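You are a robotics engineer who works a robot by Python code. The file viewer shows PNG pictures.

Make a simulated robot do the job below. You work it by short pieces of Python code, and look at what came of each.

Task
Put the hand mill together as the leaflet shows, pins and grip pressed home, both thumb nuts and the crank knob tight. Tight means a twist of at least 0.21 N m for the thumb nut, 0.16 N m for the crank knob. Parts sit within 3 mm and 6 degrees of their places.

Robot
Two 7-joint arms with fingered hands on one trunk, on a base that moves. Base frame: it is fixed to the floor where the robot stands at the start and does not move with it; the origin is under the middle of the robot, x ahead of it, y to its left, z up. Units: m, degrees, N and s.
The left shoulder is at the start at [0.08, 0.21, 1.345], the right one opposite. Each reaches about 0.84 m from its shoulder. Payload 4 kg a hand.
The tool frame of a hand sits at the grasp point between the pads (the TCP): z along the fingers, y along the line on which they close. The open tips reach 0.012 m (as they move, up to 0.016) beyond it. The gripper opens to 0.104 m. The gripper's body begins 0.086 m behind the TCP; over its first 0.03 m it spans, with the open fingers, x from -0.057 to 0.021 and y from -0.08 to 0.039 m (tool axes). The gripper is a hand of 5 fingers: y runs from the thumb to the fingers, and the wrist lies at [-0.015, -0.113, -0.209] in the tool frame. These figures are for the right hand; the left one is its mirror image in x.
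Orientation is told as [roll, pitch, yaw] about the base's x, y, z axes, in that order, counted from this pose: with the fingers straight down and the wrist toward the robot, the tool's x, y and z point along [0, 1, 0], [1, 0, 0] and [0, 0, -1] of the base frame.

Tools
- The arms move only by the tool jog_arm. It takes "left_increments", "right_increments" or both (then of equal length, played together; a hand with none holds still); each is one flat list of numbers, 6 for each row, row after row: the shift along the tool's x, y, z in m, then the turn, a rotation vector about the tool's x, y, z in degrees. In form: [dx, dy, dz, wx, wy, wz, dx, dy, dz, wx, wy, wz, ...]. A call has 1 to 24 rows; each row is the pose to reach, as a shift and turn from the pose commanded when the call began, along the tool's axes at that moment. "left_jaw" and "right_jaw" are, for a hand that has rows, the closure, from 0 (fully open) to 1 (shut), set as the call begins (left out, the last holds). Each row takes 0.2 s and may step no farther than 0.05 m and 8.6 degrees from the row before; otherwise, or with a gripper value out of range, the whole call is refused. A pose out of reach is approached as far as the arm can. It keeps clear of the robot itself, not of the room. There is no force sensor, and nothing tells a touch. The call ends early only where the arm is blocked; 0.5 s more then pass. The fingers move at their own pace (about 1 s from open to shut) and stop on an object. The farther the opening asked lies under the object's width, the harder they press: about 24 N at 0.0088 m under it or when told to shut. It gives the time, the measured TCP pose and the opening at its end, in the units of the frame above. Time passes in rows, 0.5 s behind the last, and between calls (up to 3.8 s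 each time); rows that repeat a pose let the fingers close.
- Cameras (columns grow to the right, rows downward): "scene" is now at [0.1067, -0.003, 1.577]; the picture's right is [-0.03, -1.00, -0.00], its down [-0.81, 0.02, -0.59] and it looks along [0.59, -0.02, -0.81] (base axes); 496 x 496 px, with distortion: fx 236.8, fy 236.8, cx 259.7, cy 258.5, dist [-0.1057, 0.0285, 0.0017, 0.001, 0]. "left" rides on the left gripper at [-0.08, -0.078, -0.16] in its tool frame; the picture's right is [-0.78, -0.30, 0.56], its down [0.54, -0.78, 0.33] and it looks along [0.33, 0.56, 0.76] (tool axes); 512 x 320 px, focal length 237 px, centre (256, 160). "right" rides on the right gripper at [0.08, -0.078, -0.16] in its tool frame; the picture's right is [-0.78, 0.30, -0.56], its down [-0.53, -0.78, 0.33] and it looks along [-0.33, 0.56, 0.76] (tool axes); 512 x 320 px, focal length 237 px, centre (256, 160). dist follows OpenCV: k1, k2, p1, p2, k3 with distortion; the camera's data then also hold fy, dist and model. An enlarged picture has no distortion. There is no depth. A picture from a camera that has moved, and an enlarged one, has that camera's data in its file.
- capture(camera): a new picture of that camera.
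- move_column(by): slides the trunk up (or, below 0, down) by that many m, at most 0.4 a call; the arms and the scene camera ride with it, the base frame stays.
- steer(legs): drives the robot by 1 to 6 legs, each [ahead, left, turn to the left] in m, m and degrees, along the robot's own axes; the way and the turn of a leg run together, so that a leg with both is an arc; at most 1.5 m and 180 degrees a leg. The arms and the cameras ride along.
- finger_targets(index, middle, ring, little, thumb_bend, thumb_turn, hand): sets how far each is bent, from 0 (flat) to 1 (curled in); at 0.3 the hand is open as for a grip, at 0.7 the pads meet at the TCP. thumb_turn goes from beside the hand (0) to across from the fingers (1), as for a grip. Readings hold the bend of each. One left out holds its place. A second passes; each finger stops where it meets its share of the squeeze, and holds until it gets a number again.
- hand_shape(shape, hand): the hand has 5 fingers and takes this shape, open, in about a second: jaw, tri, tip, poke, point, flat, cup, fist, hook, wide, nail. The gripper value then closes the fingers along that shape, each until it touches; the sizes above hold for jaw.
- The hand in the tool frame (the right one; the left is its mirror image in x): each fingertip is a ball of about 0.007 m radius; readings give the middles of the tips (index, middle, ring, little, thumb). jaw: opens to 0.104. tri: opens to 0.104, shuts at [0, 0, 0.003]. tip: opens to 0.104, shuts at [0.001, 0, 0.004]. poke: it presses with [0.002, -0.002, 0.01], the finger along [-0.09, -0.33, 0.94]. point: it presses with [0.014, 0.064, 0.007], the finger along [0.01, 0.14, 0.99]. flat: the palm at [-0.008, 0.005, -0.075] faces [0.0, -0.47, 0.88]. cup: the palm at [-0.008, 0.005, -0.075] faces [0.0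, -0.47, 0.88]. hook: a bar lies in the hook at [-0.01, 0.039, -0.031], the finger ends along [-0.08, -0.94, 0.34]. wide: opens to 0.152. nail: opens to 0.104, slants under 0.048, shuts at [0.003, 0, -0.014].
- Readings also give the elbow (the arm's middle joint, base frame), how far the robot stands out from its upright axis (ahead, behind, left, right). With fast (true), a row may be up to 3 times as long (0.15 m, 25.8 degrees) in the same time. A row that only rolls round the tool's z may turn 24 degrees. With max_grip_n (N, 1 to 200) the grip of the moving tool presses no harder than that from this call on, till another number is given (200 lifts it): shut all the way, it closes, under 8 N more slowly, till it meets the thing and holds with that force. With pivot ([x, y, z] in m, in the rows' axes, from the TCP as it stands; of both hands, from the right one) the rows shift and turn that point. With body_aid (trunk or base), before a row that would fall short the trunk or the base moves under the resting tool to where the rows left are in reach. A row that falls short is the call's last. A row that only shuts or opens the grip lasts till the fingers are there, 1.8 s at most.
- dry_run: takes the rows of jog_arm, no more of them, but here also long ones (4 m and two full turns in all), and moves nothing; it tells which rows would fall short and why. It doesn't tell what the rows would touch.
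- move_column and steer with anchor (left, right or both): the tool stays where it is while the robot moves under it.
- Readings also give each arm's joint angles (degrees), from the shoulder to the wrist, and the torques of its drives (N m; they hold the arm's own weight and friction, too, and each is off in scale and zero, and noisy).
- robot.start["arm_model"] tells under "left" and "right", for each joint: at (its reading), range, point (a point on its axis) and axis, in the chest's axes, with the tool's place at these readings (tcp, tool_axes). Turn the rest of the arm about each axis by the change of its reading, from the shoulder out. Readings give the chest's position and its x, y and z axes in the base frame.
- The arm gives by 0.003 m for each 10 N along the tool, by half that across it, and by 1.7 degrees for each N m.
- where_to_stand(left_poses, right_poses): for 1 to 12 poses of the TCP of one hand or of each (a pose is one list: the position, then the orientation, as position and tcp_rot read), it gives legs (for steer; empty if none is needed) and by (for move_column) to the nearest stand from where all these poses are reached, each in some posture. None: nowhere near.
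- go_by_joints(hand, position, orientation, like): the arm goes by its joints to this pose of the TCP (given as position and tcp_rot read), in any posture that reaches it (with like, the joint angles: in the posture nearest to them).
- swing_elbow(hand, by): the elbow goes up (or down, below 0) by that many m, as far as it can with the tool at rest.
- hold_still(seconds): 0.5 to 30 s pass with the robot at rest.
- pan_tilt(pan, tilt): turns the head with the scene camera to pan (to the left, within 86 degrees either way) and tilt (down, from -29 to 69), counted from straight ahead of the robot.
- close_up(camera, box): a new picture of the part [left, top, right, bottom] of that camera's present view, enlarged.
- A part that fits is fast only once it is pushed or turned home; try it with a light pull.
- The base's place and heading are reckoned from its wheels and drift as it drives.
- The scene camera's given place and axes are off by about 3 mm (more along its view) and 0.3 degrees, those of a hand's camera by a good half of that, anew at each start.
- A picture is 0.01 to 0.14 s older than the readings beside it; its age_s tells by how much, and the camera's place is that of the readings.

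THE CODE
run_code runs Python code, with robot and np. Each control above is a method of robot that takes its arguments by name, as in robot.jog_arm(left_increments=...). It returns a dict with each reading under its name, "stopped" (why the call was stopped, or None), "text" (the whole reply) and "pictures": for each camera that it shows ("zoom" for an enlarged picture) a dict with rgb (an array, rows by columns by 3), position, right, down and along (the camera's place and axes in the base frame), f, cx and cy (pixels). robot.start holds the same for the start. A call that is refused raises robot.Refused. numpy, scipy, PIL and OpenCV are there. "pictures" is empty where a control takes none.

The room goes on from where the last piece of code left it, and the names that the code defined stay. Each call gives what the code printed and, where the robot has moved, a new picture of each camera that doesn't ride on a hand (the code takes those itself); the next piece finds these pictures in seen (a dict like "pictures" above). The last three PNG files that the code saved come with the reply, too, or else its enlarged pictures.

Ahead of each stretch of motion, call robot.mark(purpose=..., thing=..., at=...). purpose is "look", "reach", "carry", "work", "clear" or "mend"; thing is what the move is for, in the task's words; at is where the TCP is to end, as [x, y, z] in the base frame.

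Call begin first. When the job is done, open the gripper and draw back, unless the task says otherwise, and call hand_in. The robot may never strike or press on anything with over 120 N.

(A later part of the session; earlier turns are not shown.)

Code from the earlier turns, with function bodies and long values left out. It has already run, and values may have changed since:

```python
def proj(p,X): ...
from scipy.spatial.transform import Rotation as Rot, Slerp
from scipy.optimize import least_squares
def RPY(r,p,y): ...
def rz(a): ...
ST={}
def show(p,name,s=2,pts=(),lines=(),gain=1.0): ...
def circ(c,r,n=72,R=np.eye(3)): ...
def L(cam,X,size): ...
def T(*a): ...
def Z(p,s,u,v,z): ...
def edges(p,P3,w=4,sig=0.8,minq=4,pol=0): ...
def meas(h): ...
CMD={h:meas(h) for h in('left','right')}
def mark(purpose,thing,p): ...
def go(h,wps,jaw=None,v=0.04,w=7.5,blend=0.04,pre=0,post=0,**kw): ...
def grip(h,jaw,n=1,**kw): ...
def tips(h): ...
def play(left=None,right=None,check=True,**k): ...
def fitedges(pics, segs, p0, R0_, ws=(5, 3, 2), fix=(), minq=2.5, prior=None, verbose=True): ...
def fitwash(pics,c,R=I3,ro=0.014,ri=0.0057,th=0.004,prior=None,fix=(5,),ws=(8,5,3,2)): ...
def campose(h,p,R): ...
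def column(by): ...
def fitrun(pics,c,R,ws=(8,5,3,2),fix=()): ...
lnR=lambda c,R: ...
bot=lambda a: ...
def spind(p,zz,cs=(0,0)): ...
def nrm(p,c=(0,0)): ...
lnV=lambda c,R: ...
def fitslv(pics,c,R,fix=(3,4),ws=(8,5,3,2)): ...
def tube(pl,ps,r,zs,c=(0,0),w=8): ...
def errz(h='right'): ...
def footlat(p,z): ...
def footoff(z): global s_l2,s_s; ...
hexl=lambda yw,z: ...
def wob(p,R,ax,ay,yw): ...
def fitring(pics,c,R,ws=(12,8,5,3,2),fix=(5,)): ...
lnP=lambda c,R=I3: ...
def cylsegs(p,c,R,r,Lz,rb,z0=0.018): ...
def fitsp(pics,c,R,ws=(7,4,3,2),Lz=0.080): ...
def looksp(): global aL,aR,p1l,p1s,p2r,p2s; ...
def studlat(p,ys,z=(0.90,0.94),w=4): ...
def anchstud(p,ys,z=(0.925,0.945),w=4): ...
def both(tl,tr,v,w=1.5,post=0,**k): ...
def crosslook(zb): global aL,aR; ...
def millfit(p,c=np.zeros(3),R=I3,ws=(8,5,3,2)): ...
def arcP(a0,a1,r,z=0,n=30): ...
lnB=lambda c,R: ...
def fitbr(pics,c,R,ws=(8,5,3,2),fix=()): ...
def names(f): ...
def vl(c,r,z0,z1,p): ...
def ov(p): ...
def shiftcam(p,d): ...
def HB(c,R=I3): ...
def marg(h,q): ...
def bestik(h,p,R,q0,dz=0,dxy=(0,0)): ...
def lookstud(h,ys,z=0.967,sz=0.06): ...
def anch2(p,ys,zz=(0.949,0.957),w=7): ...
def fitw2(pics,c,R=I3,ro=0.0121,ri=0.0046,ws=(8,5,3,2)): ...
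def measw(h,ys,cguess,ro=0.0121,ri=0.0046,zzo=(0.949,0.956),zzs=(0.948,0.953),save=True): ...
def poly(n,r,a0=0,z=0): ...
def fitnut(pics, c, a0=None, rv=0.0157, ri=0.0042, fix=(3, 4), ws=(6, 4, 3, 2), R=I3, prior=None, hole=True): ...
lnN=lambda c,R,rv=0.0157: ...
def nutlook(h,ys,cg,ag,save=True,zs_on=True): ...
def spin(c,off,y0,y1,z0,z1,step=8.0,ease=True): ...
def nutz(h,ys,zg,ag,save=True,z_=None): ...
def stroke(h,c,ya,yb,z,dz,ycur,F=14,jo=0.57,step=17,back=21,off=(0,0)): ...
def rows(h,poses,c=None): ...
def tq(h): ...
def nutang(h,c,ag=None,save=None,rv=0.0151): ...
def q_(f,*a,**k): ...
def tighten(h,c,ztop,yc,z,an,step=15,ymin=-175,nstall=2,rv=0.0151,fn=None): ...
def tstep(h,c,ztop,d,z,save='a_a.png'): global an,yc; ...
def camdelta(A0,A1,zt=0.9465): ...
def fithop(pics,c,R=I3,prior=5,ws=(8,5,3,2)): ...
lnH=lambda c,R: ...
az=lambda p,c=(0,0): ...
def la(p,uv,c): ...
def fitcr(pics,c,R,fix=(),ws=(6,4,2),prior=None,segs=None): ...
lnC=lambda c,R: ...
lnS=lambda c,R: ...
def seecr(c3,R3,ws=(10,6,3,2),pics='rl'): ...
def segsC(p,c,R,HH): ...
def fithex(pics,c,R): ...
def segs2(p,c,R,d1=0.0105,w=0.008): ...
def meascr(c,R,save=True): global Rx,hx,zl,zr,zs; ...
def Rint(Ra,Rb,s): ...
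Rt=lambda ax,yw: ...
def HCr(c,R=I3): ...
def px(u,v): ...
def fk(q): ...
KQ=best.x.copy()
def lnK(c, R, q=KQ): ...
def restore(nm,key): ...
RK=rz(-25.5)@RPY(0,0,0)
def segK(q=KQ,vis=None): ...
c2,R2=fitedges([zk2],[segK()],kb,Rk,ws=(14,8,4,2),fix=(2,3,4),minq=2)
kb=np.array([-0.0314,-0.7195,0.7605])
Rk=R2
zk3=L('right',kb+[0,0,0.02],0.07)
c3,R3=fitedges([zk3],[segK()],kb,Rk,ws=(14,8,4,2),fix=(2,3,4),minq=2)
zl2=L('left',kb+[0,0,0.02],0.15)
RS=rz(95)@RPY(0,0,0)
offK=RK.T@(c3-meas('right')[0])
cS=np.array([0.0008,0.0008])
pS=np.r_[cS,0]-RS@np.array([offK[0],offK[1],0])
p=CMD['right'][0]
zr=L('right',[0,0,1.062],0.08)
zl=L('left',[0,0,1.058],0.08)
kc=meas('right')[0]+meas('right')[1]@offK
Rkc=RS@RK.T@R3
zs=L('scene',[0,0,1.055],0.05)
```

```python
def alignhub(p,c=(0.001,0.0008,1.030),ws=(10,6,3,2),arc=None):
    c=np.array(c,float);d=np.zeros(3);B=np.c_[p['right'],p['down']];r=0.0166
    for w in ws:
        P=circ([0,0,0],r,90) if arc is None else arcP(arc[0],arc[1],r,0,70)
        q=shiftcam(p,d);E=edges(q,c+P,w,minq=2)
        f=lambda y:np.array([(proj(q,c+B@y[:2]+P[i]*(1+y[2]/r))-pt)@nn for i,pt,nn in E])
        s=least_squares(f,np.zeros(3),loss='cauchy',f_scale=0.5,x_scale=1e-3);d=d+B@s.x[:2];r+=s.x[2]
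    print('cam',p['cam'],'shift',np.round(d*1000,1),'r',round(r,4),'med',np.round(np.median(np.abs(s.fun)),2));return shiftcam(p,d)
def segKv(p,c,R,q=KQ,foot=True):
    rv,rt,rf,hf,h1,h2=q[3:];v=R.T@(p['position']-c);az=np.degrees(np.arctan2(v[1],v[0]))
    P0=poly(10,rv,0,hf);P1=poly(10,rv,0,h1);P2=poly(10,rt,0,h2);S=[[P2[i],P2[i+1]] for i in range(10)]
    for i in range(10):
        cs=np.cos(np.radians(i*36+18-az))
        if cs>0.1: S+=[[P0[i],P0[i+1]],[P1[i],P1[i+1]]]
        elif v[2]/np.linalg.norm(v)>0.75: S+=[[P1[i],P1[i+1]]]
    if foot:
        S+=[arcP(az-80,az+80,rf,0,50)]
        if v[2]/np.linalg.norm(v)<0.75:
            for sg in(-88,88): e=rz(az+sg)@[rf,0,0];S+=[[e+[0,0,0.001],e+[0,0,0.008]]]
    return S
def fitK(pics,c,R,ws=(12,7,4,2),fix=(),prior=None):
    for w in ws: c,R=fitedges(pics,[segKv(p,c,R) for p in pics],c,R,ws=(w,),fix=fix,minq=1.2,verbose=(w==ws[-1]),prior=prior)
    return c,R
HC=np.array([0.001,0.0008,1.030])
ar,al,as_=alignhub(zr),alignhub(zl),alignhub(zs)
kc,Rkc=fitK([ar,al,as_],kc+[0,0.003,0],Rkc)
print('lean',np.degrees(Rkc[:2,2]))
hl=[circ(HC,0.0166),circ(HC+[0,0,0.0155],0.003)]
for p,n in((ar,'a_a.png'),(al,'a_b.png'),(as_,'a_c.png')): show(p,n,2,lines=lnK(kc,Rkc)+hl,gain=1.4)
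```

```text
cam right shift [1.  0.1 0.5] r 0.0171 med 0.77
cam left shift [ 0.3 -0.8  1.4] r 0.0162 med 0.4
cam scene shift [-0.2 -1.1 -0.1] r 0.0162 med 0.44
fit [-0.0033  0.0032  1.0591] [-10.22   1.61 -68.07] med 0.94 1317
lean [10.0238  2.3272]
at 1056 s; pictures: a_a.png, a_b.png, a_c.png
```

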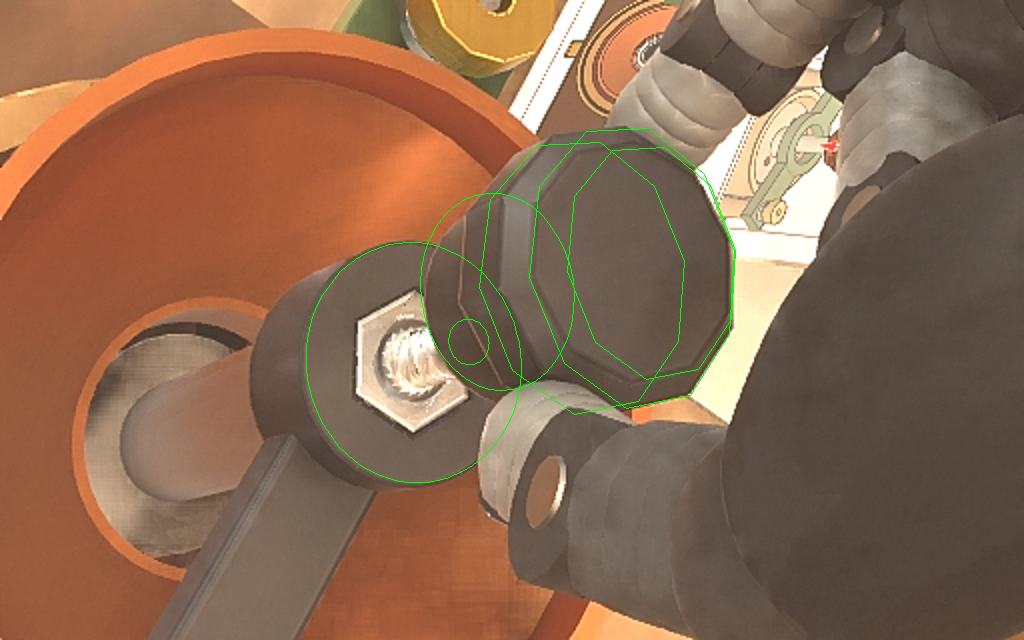

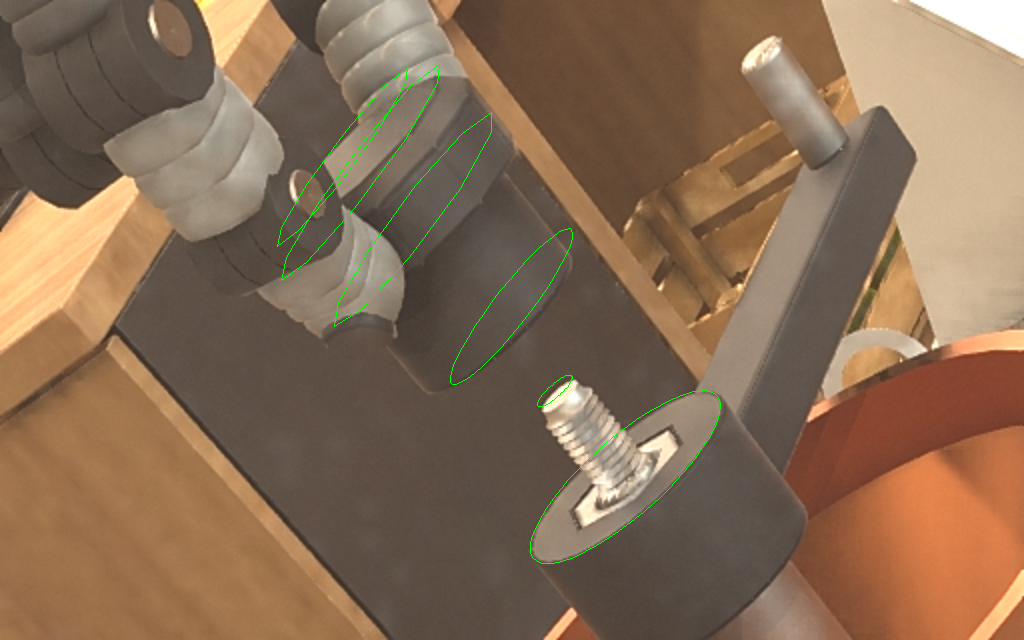

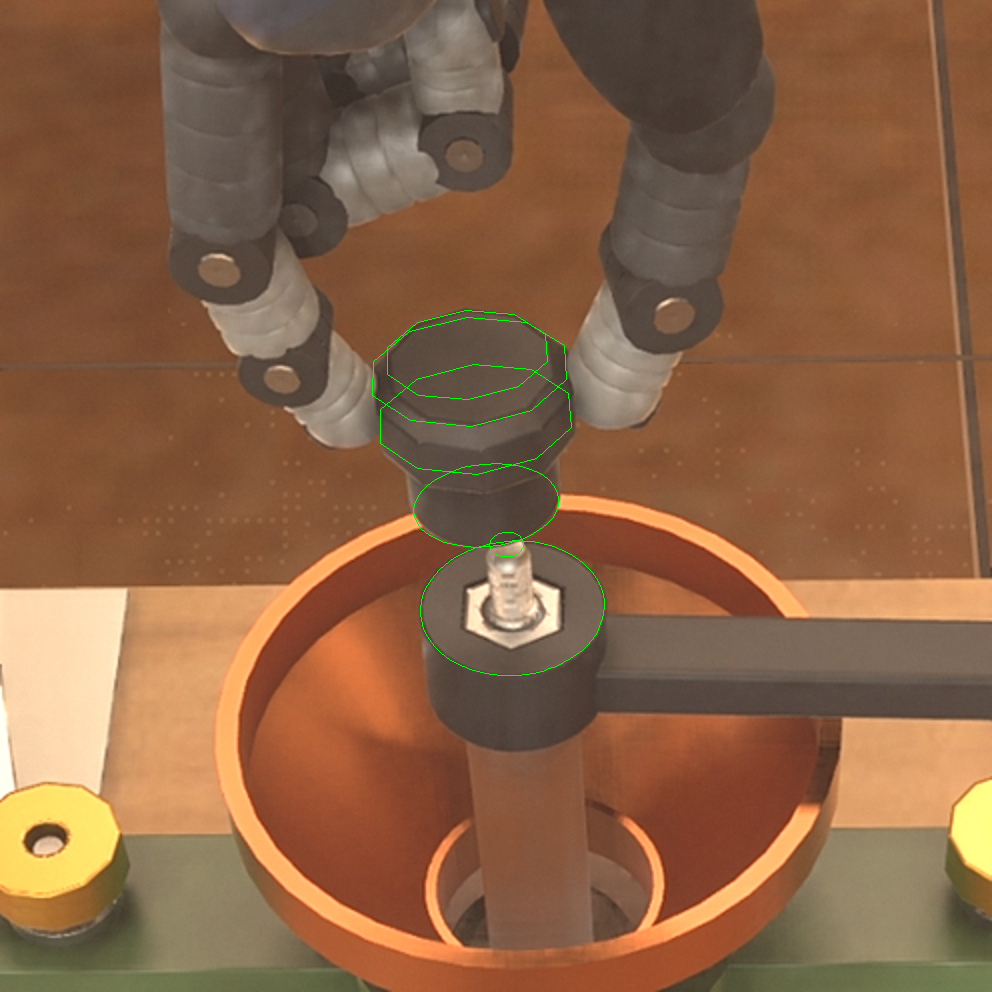

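```python
def fitKp(obs,c,R,q=KQ,free=(0,1,2,3,4,5)):
    rv,rt,rf,hf,h1,h2=q[3:];V={'t':poly(10,rt,0,h2)[:10],'o':poly(10,rv,0,h1)[:10],'l':poly(10,rv,0,hf)[:10],'f':circ([0,0,0],rf,360)}
    c=np.array(c,float);free=list(free)
    def f(y):
        x_=np.zeros(6);x_[free]=y;RR=Rot.from_rotvec(x_[3:]).as_matrix()@R;o=[]
        for p,k,us in obs:
            U=np.array([proj(p,c+x_[:3]+RR@X) for X in V[k]])
            for u in us:
                d=U-px(*u);j=np.argmin((d**2).sum(1));o+=list(d[j])
        return np.array(o)
    s=least_squares(f,np.zeros(len(free)),loss='soft_l1',x_scale=np.array([1e-3]*3+[1e-2]*3)[free],diff_step=None);x_=np.zeros(6);x_[free]=s.x
    RR=Rot.from_rotvec(x_[3:]).as_matrix()@R;print(np.round(c+x_[:3],4),'lean',np.round(np.degrees(RR[:2,2]),1),'rms',np.round(np.sqrt(np.mean(s.fun**2)),2));return c+x_[:3],RR
obs=[(as_,'t',[(468,310),(479,422),(432,418),(523,409)]),(as_,'o',[(479,453),(425,443),(532,437)]),(as_,'l',[(483,493),(430,485),(536,476)]),
(ar,'t',[(631,380),(572,348),(533,280),(538,203),(576,154)]),(ar,'o',[(499,289),(502,197),(549,137),(619,126),(733,325),(690,394)]),(ar,'l',[(459,302),(464,216),(504,387)]),
(al,'o',[(469,95),(435,150),(378,210)]),(al,'l',[(517,152),(481,204),(421,263)])]
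kc,Rkc=fitKp(obs,[0.001,0.003,1.059],RS@RK.T@R3)
for p,n in((ar,'a_a.png'),(al,'a_b.png'),(as_,'a_c.png')): show(p,n,2,lines=lnK(kc,Rkc)+hl,gain=1.4)
print(Z(al,2,562,395,1.045),Z(as_,2,507,548,1.045),T((al,2,562,395),(as_,2,507,548)))
```

```text
[-0.0001  0.0032  1.0578] lean [-0.5  0.4] rms 1.48
[-0.0004  0.0023  1.045 ] [0.0007 0.0008 1.045 ] (array([0.0007, 0.0008, 1.0446]), [0.0002, 0.0002])
at 1056 s; pictures: a_a.png, a_b.png, a_c.png
```

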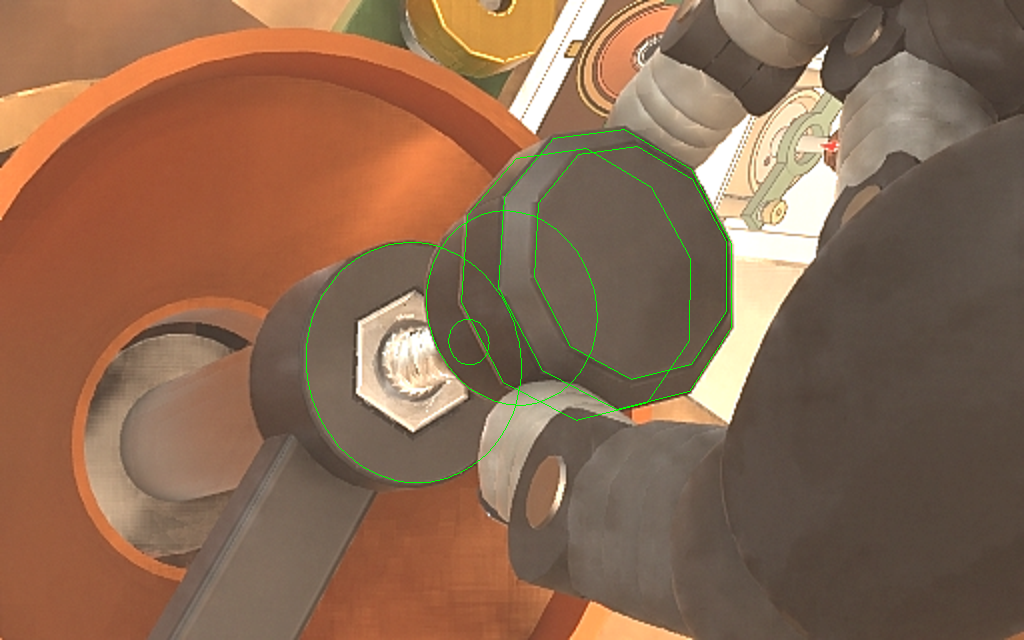

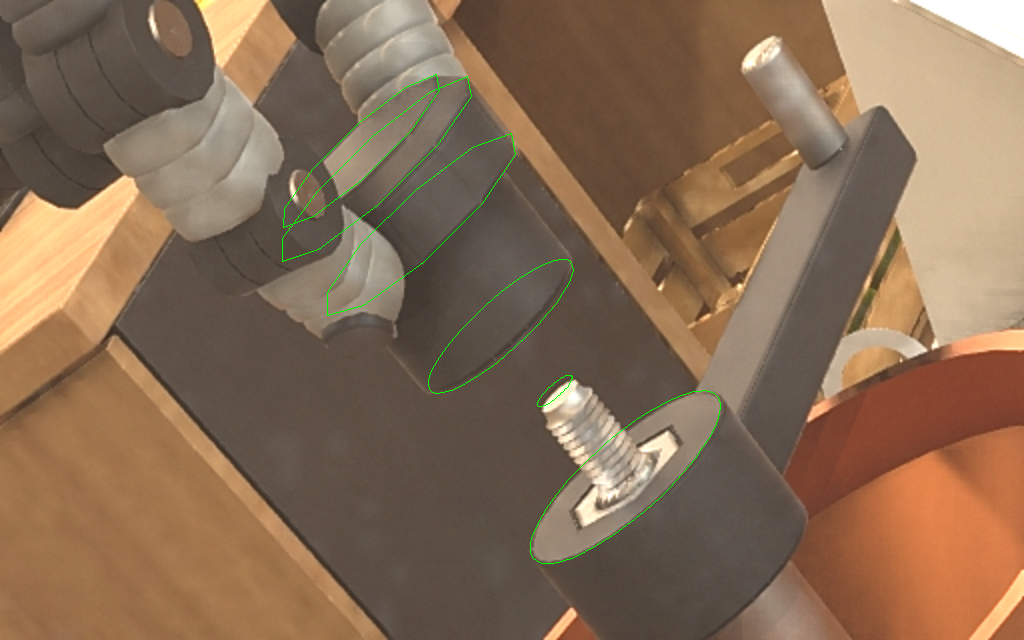

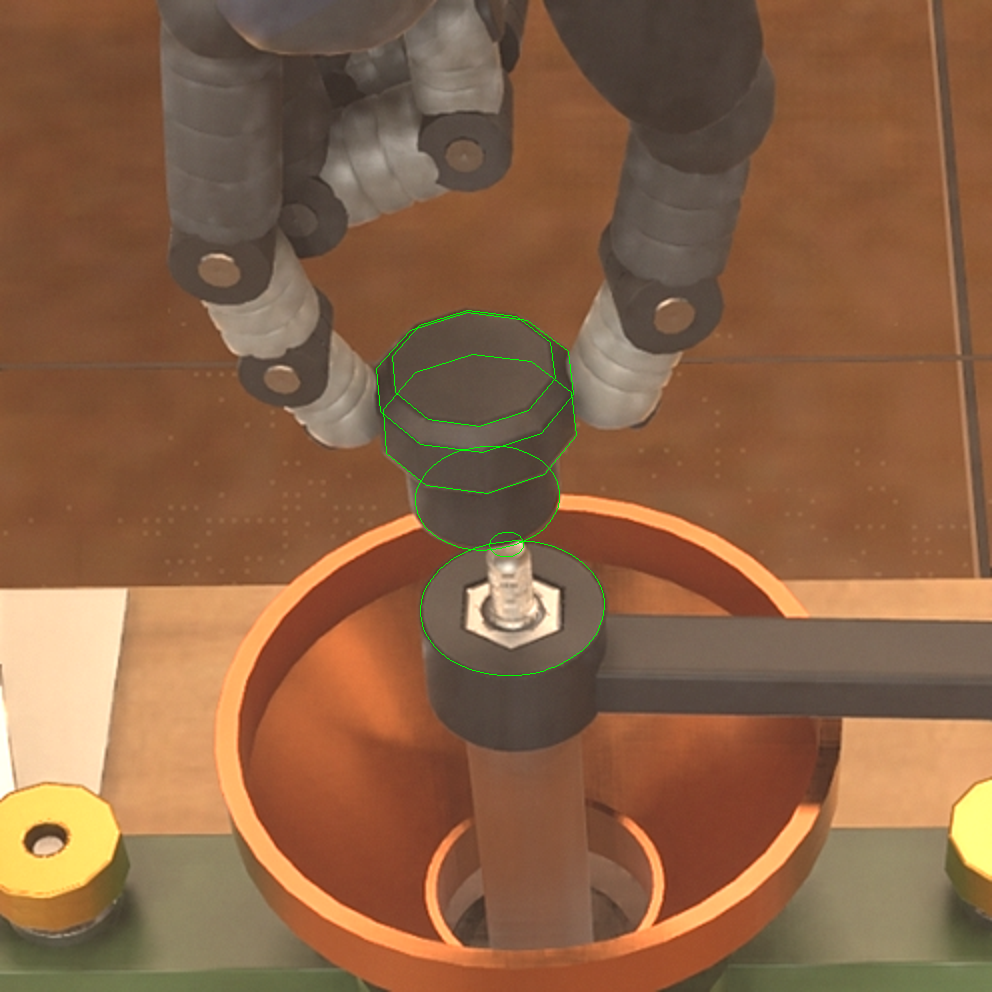

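```python
d=np.array([0.0007,-0.0026,-0.0112]);p=CMD['right'][0]
mark('carry','crank knob',p+d-[0,0,0.008])
play(right=[(p+d*[0.7,0.7,0.4],RS),(p+d*[1,1,0.8],RS),(p+d,RS)])
print(np.array(ST['right_fingertips'])[[0,4]])
def views(z=1.05):
    return alignhub(L('right',[0,0,z+0.004],0.08)),alignhub(L('left',[0,0,z],0.07)),alignhub(L('scene',[0,0,z],0.04))
ar,al,as_=views()
kc=kc+d
hl=[circ(HC,0.0166),circ([0.0007,0.0008,1.0446],0.003)]
for p,n in((ar,'a_a.png'),(al,'a_b.png'),(as_,'a_c.png')): show(p,n,2,lines=lnK(kc,Rkc)+hl,gain=1.4)
```

```text
R [0.0026 0.0016 1.0756] [ 0.3 -0.1 94.9] err mm [1.3 0.2 1.8] deg [ 0.1  0.3 -0.1] w 0.0275 elb [-0.1  -0.37  1.19]
[[-0.0001  0.0194  0.0036]
 [-0.0003 -0.0232  0.0032]]
cam right shift [ 0.4 -1.1 -0.7] r 0.0168 med 0.75
cam left shift [ 0.4 -0.7  1.3] r 0.0162 med 0.55
cam scene shift [-0.2 -1.  -0.1] r 0.0163 med 0.34
at 1057 s; pictures: scene, a_a.png, a_b.png, a_c.png
```

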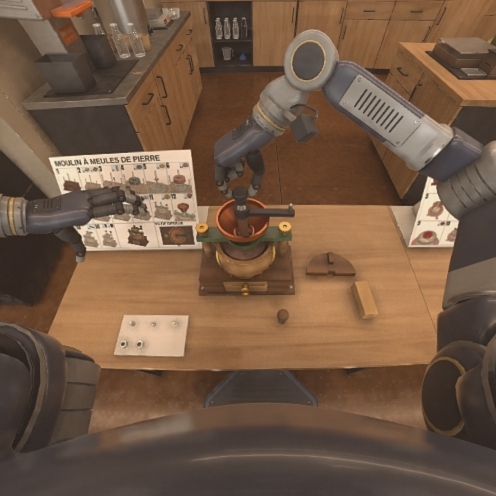

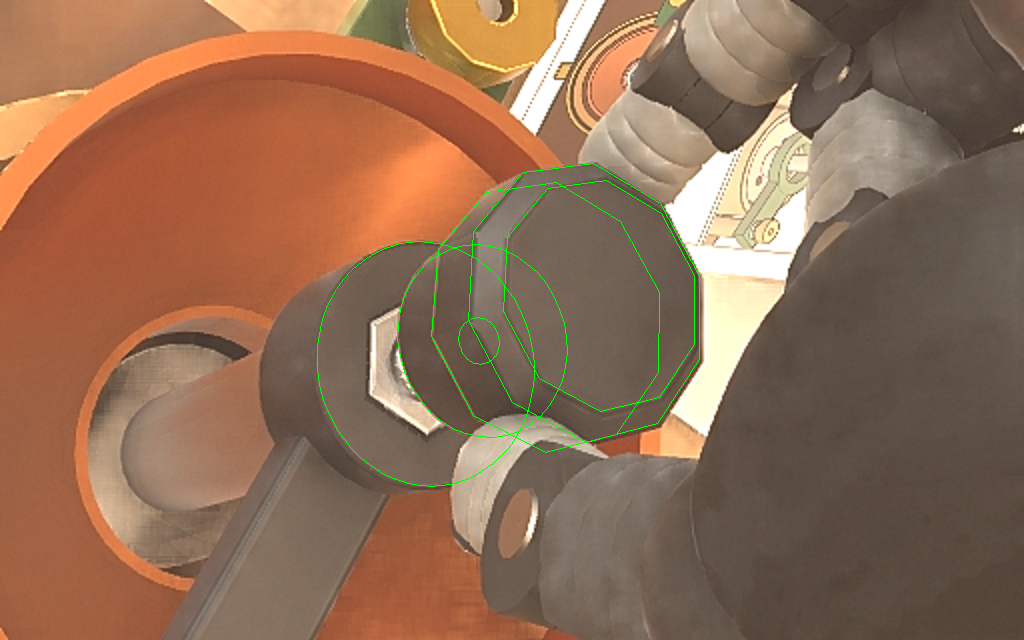

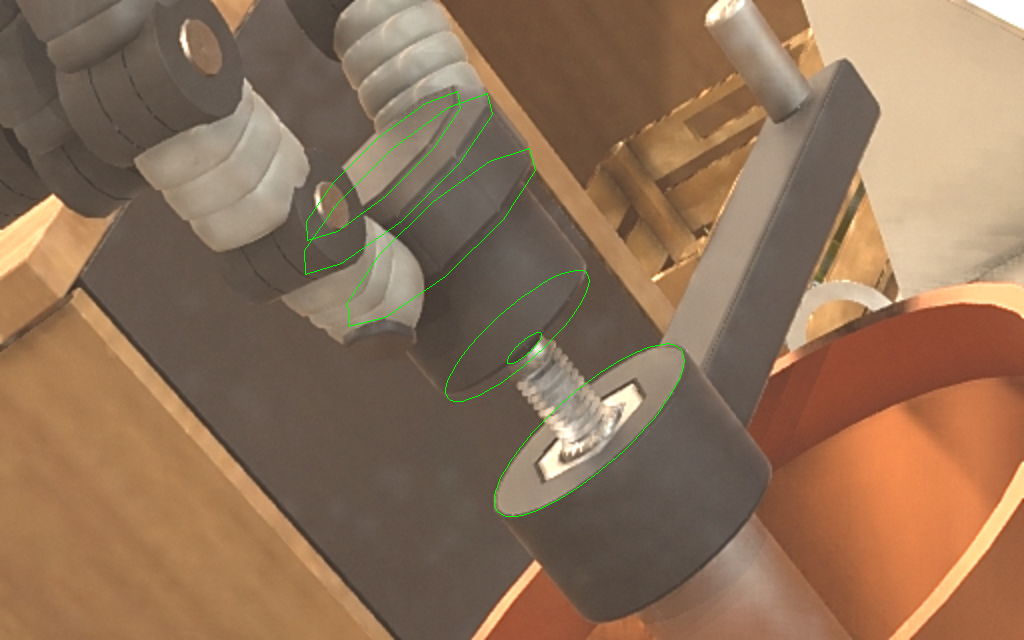

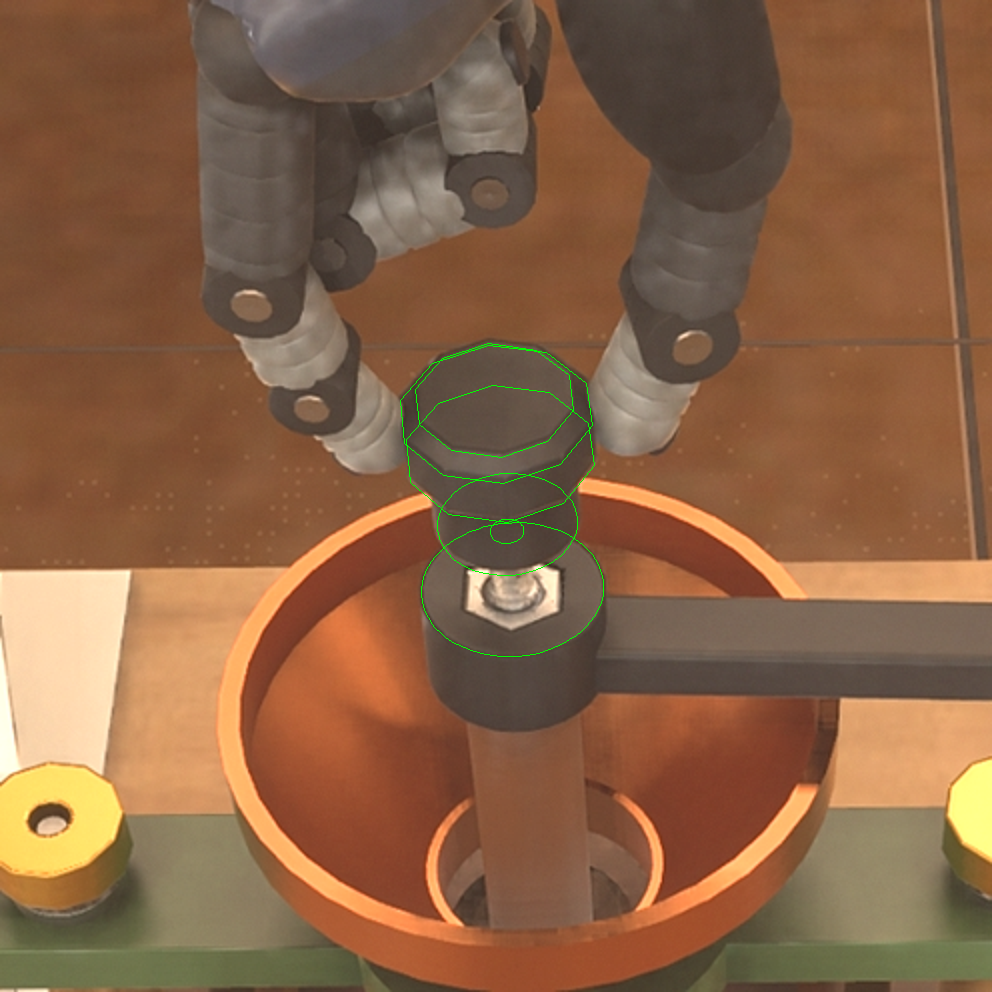

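```python
p=CMD['right'][0]
play(right=[(p+[0,-0.0002,-z_],RS) for z_ in(0.002,0.005,0.007,0.009)])
print(np.array(ST['right_fingertips'])[[0,4]])
ar,al,as_=views(1.045)
kc=kc+[0,0,-0.008]
for p,n in((ar,'a_a.png'),(al,'a_b.png'),(as_,'a_c.png')): show(p,n,2,lines=lnK(kc,Rkc)+hl,gain=1.4)
```

```text
R [0.001  0.0021 1.0661] [ 0.3 -0.1 94.9] err mm [-0.3  0.9  1.3] deg [ 0.1  0.3 -0.1] w 0.0275 elb [-0.1  -0.37  1.18]
[[-0.0001  0.0194  0.0036]
 [-0.0003 -0.0232  0.0032]]
cam right shift [ 0.8 -0.   0.3] r 0.0168 med 0.49
cam left shift [ 0.3 -0.8  1.3] r 0.0161 med 0.55
cam scene shift [-0.2 -1.  -0.1] r 0.0163 med 0.42
at 1058 s; pictures: scene, a_a.png, a_b.png, a_c.png
```

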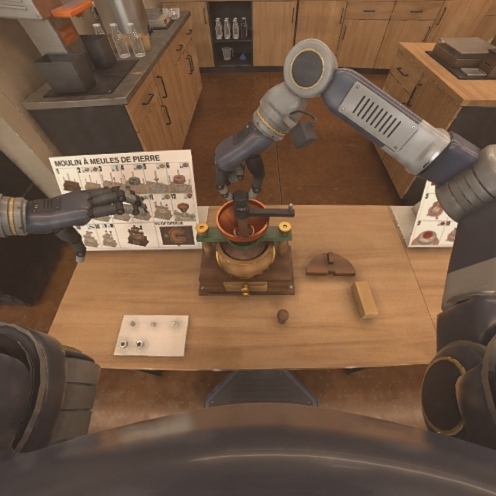

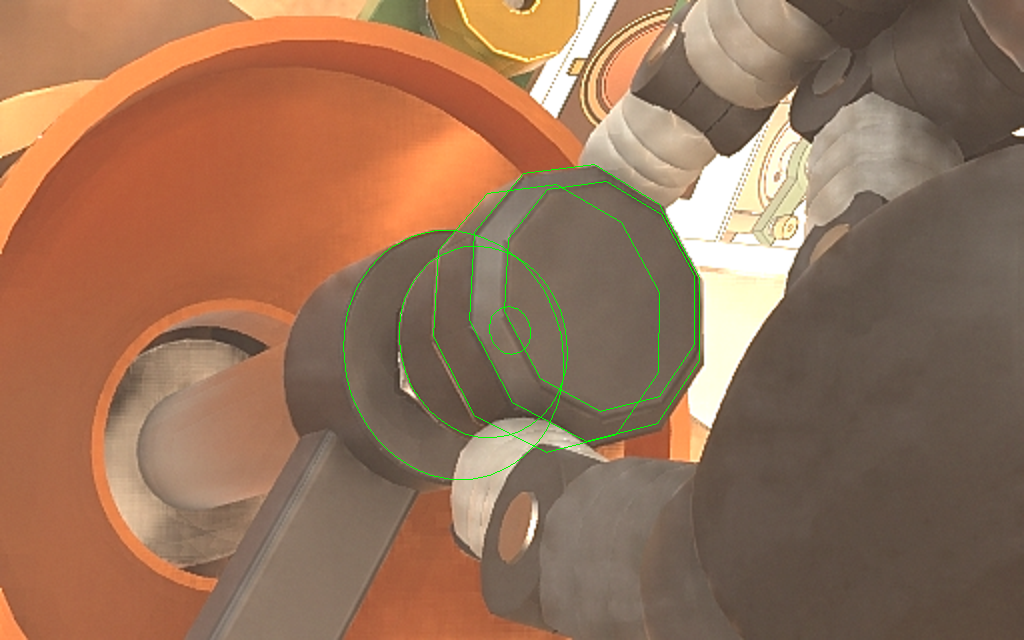

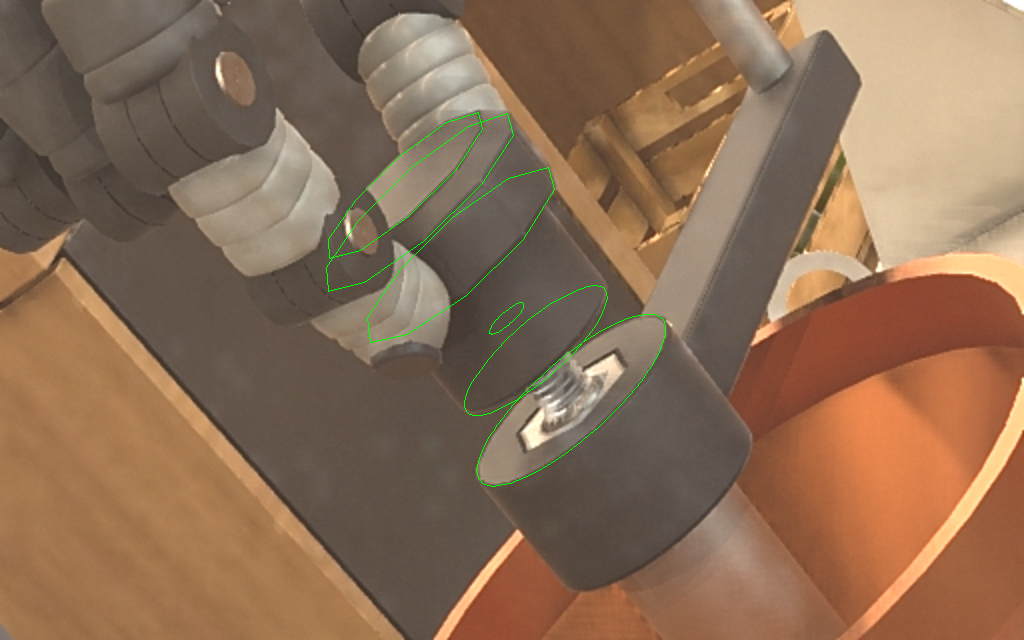

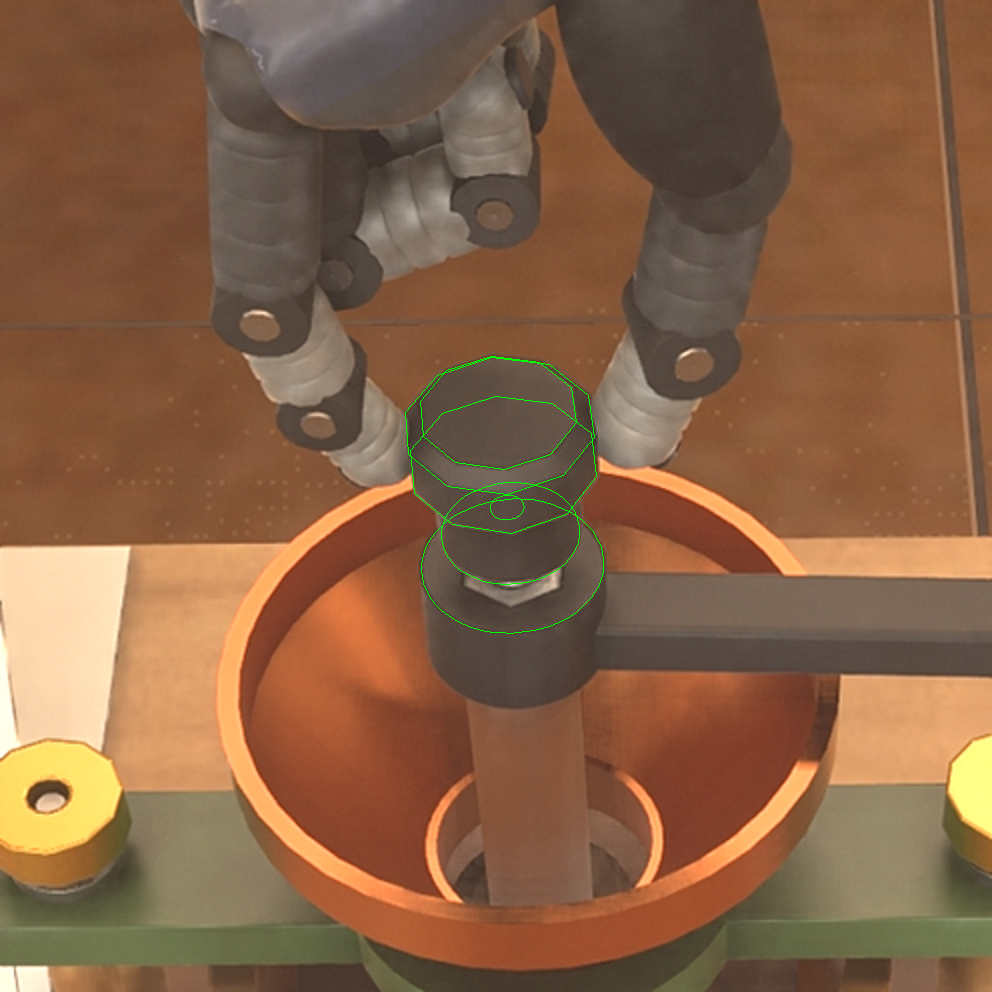

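```python
p0=CMD['right'][0];offk=(0,-0.0007);cS=(p0+RS@np.array([*offk,0]))[:2];print(cS)
mark('work','crank knob',[cS[0],cS[1],1.056])
play(right=[(p0-[0,0,0.002],RS),(p0-[0,0,0.004],RS)]+spin(cS,offk,95,-25,p0[2]-0.0045,p0[2]-0.0058,step=12));yc=-25
print(np.array(ST['right_fingertips'])[[0,4]],ST['right_joint angles']);tq('right')
ar,al,as_=views(1.04)
kc=np.array([0.0007,0.0008,1.0345]);Rkc=rz(-120)@Rkc
for p,n in((ar,'a_a.png'),(al,'a_b.png'),(as_,'a_c.png')): show(p,n,2,lines=lnK(kc,Rkc)+hl[:1],gain=1.4)
```

```text
[0.0013 0.0005]
R [ 0.0026 -0.0012  1.0604] [ -0.1   0.3 -25.1] err mm [ 0.7 -1.4  1.4] deg [ 0.   0.3 -0.1] w 0.0266 elb [-0.1  -0.27  1.27]
[[ 0.0002  0.019   0.0042]
 [-0.0003 -0.0232  0.0032]] [-0.5, 111.6, -89.7, 88.6, 77.0, -104.5, 108.8]
  yawerr -0.08 idx [0.0002 0.019  0.0042] th [-0.0003 -0.0232  0.0032] dx 0.5 w 0.0266 tau [-0.69, 0.02, 0.01]
cam right shift [-0.3 -1.2  0.7] r 0.0176 med 0.6
cam left shift [ 0.1 -1.   1.3] r 0.0164 med 0.59
cam scene shift [ 0.1 -0.8  0. ] r 0.017 med 0.33
at 1061 s; pictures: scene, a_a.png, a_b.png, a_c.png
```

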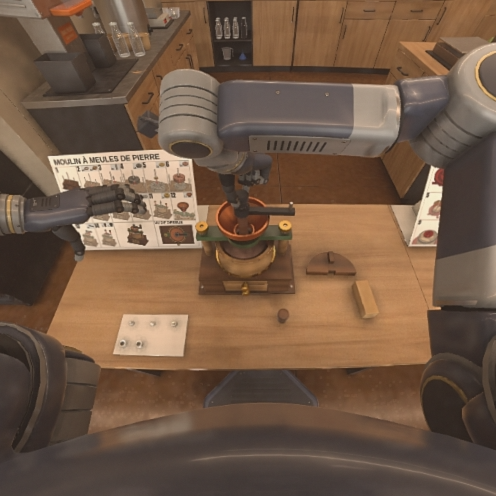

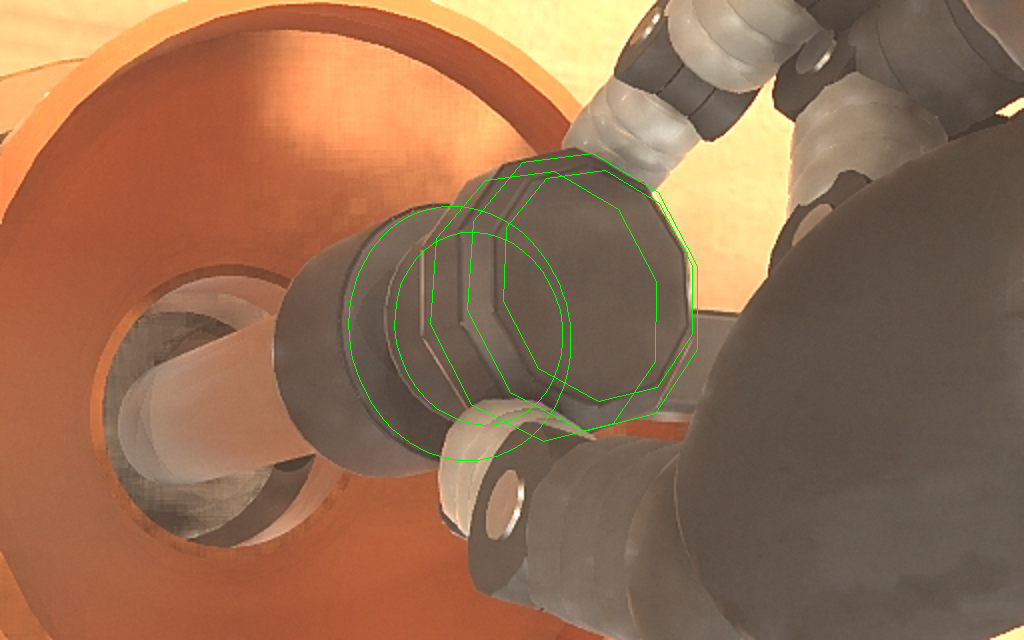

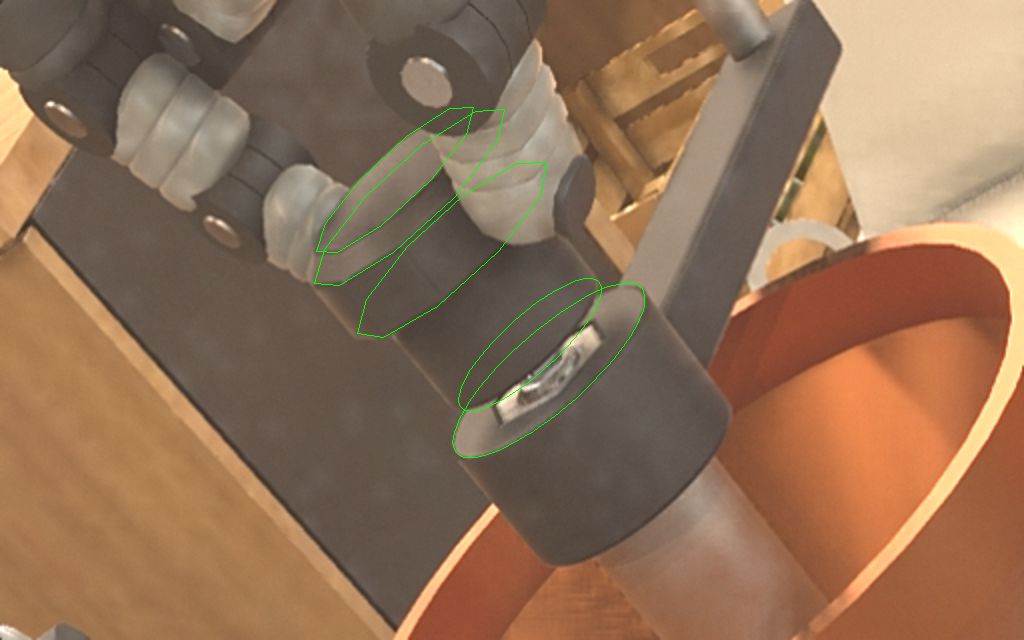

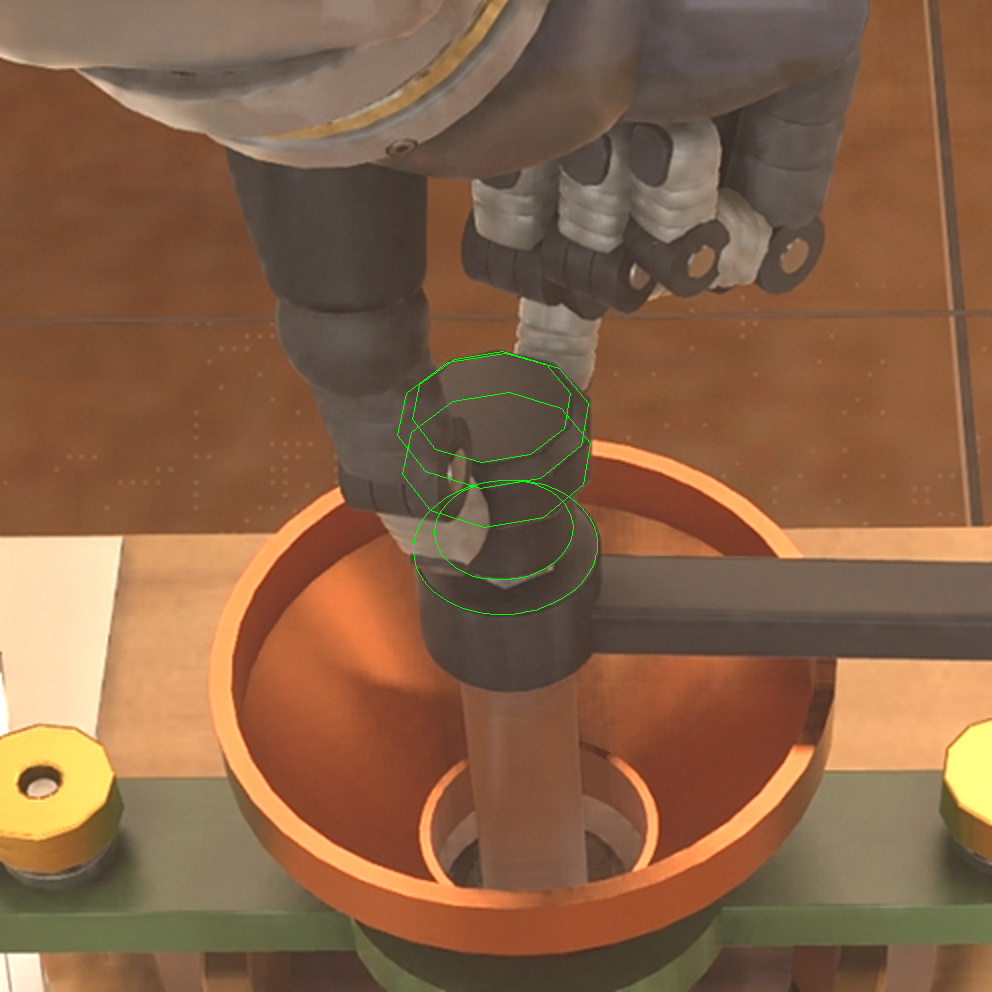

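```python
def knobz(z0,save=None):
    p=L('left',[0,0,1.035],0.05)
    v=p['position']-HC;az=np.degrees(np.arctan2(v[1],v[0]))
    d=np.zeros(3);B=np.c_[p['right'],p['down']]
    P=arcP(az-125,az+125,0.0162,0,90)
    for w in(14,7,3):
        q=shiftcam(p,d);E=edges(q,HC+P,w,minq=1.5)
        s=least_squares(lambda y:np.array([(proj(q,HC+B@y+P[i])-pt)@nn for i,pt,nn in E]),np.zeros(2),loss='cauchy',f_scale=0.5,x_scale=1e-3);d=d+B@s.x
    q=shiftcam(p,d);P=arcP(az-60,az+60,KQ[5],0,60);c=np.array([HC[0],HC[1],z0])
    for w in(7,4,2):
        E=edges(q,c+P,w,minq=1.5)
        s=least_squares(lambda y:np.array([(proj(q,c+[0,0,y[0]]+P[i])-pt)@nn for i,pt,nn in E]),np.zeros(1),loss='cauchy',f_scale=0.5,x_scale=1e-3);c[2]+=s.x[0]
    print('knob gap mm',round((c[2]-HC[2])*1000,2),'n',len(E))
    if save: show(q,save,2,lines=[c+P,circ(HC,0.0162)],gain=1.5)
    return c[2]
zk=knobz(1.0345,'a_a.png')
stroke('right',cS,155,-25,zk+0.0245,0.0006,yc,jo=0.54,off=offk);yc=-25
zk=knobz(zk-0.0006,'a_b.png');tq('right')
```

```text
knob gap mm 5.05 n 60
R [0.0036 0.0009 1.0611] [  0.    0.1 -25. ] err mm [1.7 0.7 2.2] deg [0.  0.1 0. ] w 0.0266 elb [-0.1  -0.27  1.27]
   tips [0.0, 0.0204, 0.0036] [0.0, -0.0225, 0.003] 1069.6
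knob gap mm 4.46 n 60
  yawerr 0.02 idx [0.     0.0204 0.0036] th [ 0.     -0.0225  0.003 ] dx 0.0 w 0.0266 tau [-0.46, 0.17, 0.03]
at 1070 s; pictures: scene, a_a.png, a_b.png
```

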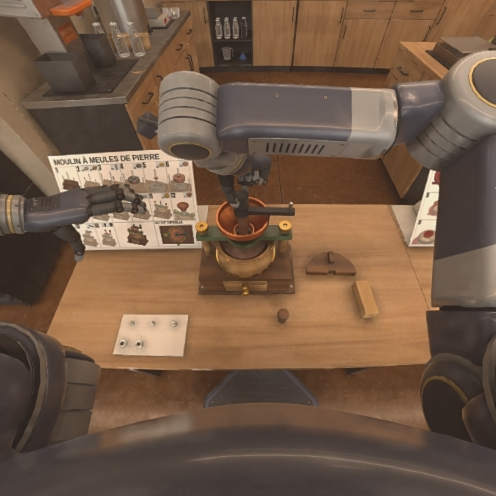

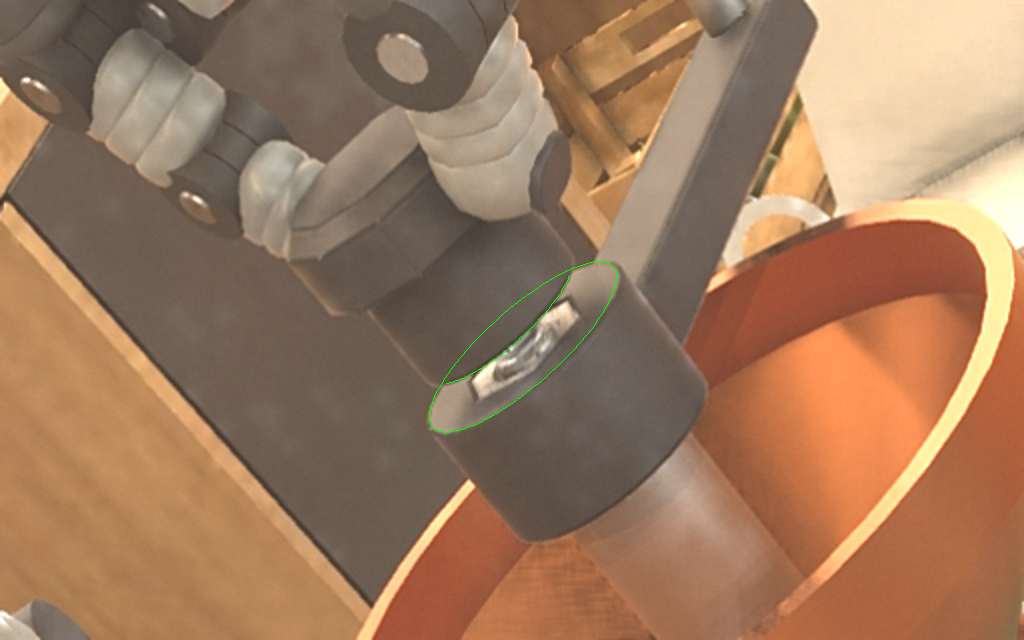

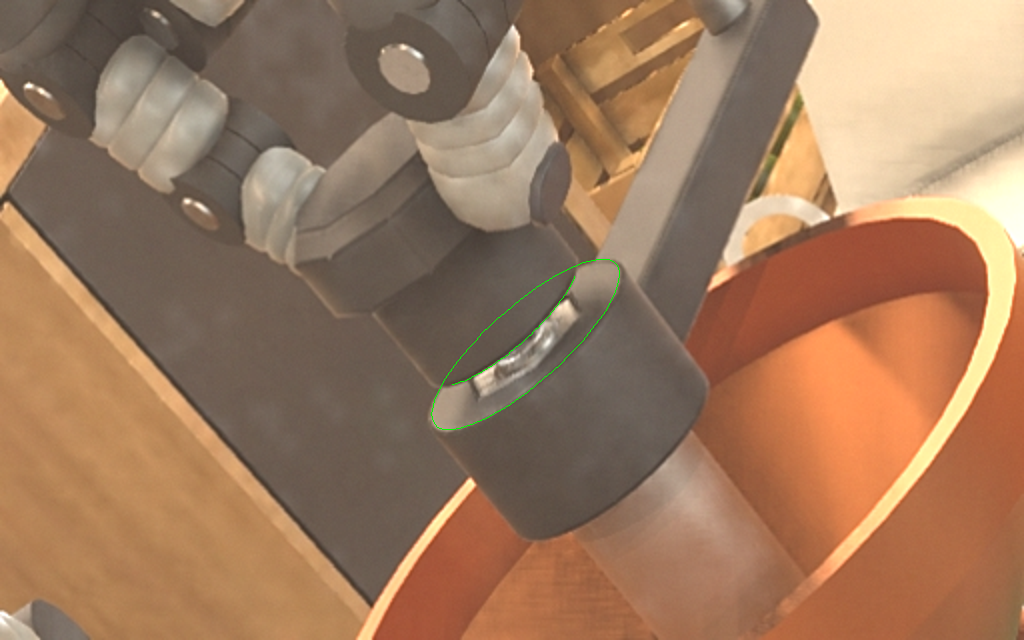

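```python
for k in range(4):
    stroke('right',cS,155,-25,zk+0.0243,0.0006,yc,jo=0.54,off=offk);yc=-25
    z2=knobz(zk-0.0006,'a_b.png');tq('right');adv=zk-z2;zk=z2
    if adv<0.0003 or abs(ST['right_joint torques'][6])>0.15 or ST['right_width']<0.024: break
```

```text
R [ 0.0007 -0.0011  1.0579] [ -0.1   0.2 -25. ] err mm [-1.2 -1.3 -0.3] deg [-0.   0.2  0. ] w 0.0257 elb [-0.09 -0.27  1.28]
   tips [-0.0003, 0.0186, 0.0047] [0.0014, -0.0226, 0.0027] 1077.2
knob gap mm 3.9 n 60
  yawerr 0.02 idx [-0.0003  0.0186  0.0047] th [ 0.0014 -0.0226  0.0027] dx -1.7 w 0.0257 tau [-0.67, 0.18, 0.02]
R [ 0.0021 -0.0004  1.0596] [  0.   -0.1 -25.3] err mm [ 0.2 -0.6  2. ] deg [-0.  -0.1 -0.3] w 0.0279 elb [-0.09 -0.27  1.28]
   tips [0.0, 0.0203, 0.0049] [-0.0013, -0.0224, 0.0031] 1085.2
knob gap mm 3.29 n 60
  yawerr -0.28 idx [0.     0.0203 0.0049] th [-0.0013 -0.0224  0.0031] dx 1.3 w 0.0279 tau [-0.95, 0.07, 0.02]
R [ 0.0022 -0.0008  1.058 ] [  0.2  -0.1 -24.9] err mm [ 0.3 -1.   1. ] deg [ 0.1 -0.2  0.1] w 0.028 elb [-0.09 -0.27  1.28]
   tips [0.001, 0.0184, 0.0038] [0.0014, -0.0222, 0.0023] 1092.7
knob gap mm 2.72 n 60
  yawerr 0.12 idx [0.001  0.0184 0.0038] th [ 0.0014 -0.0222  0.0023] dx -0.4 w 0.028 tau [-0.7, 0.08, 0.03]
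R [ 0.002  -0.0001  1.0586] [  0.    0.  -24.9] err mm [ 0.1 -0.3  2.2] deg [0.  0.  0.1] w 0.0254 elb [-0.1  -0.27  1.29]
   tips [-0.0003, 0.0191, 0.0036] [0.0, -0.0228, 0.0028] 1100.5
knob gap mm 2.04 n 60
  yawerr 0.12 idx [-0.0003  0.0191  0.0036] th [ 0.     -0.0228  0.0028] dx -0.3 w 0.0254 tau [-1.05, -0.05, 0.0]
at 1101 s; pictures: scene, a_b.png
```

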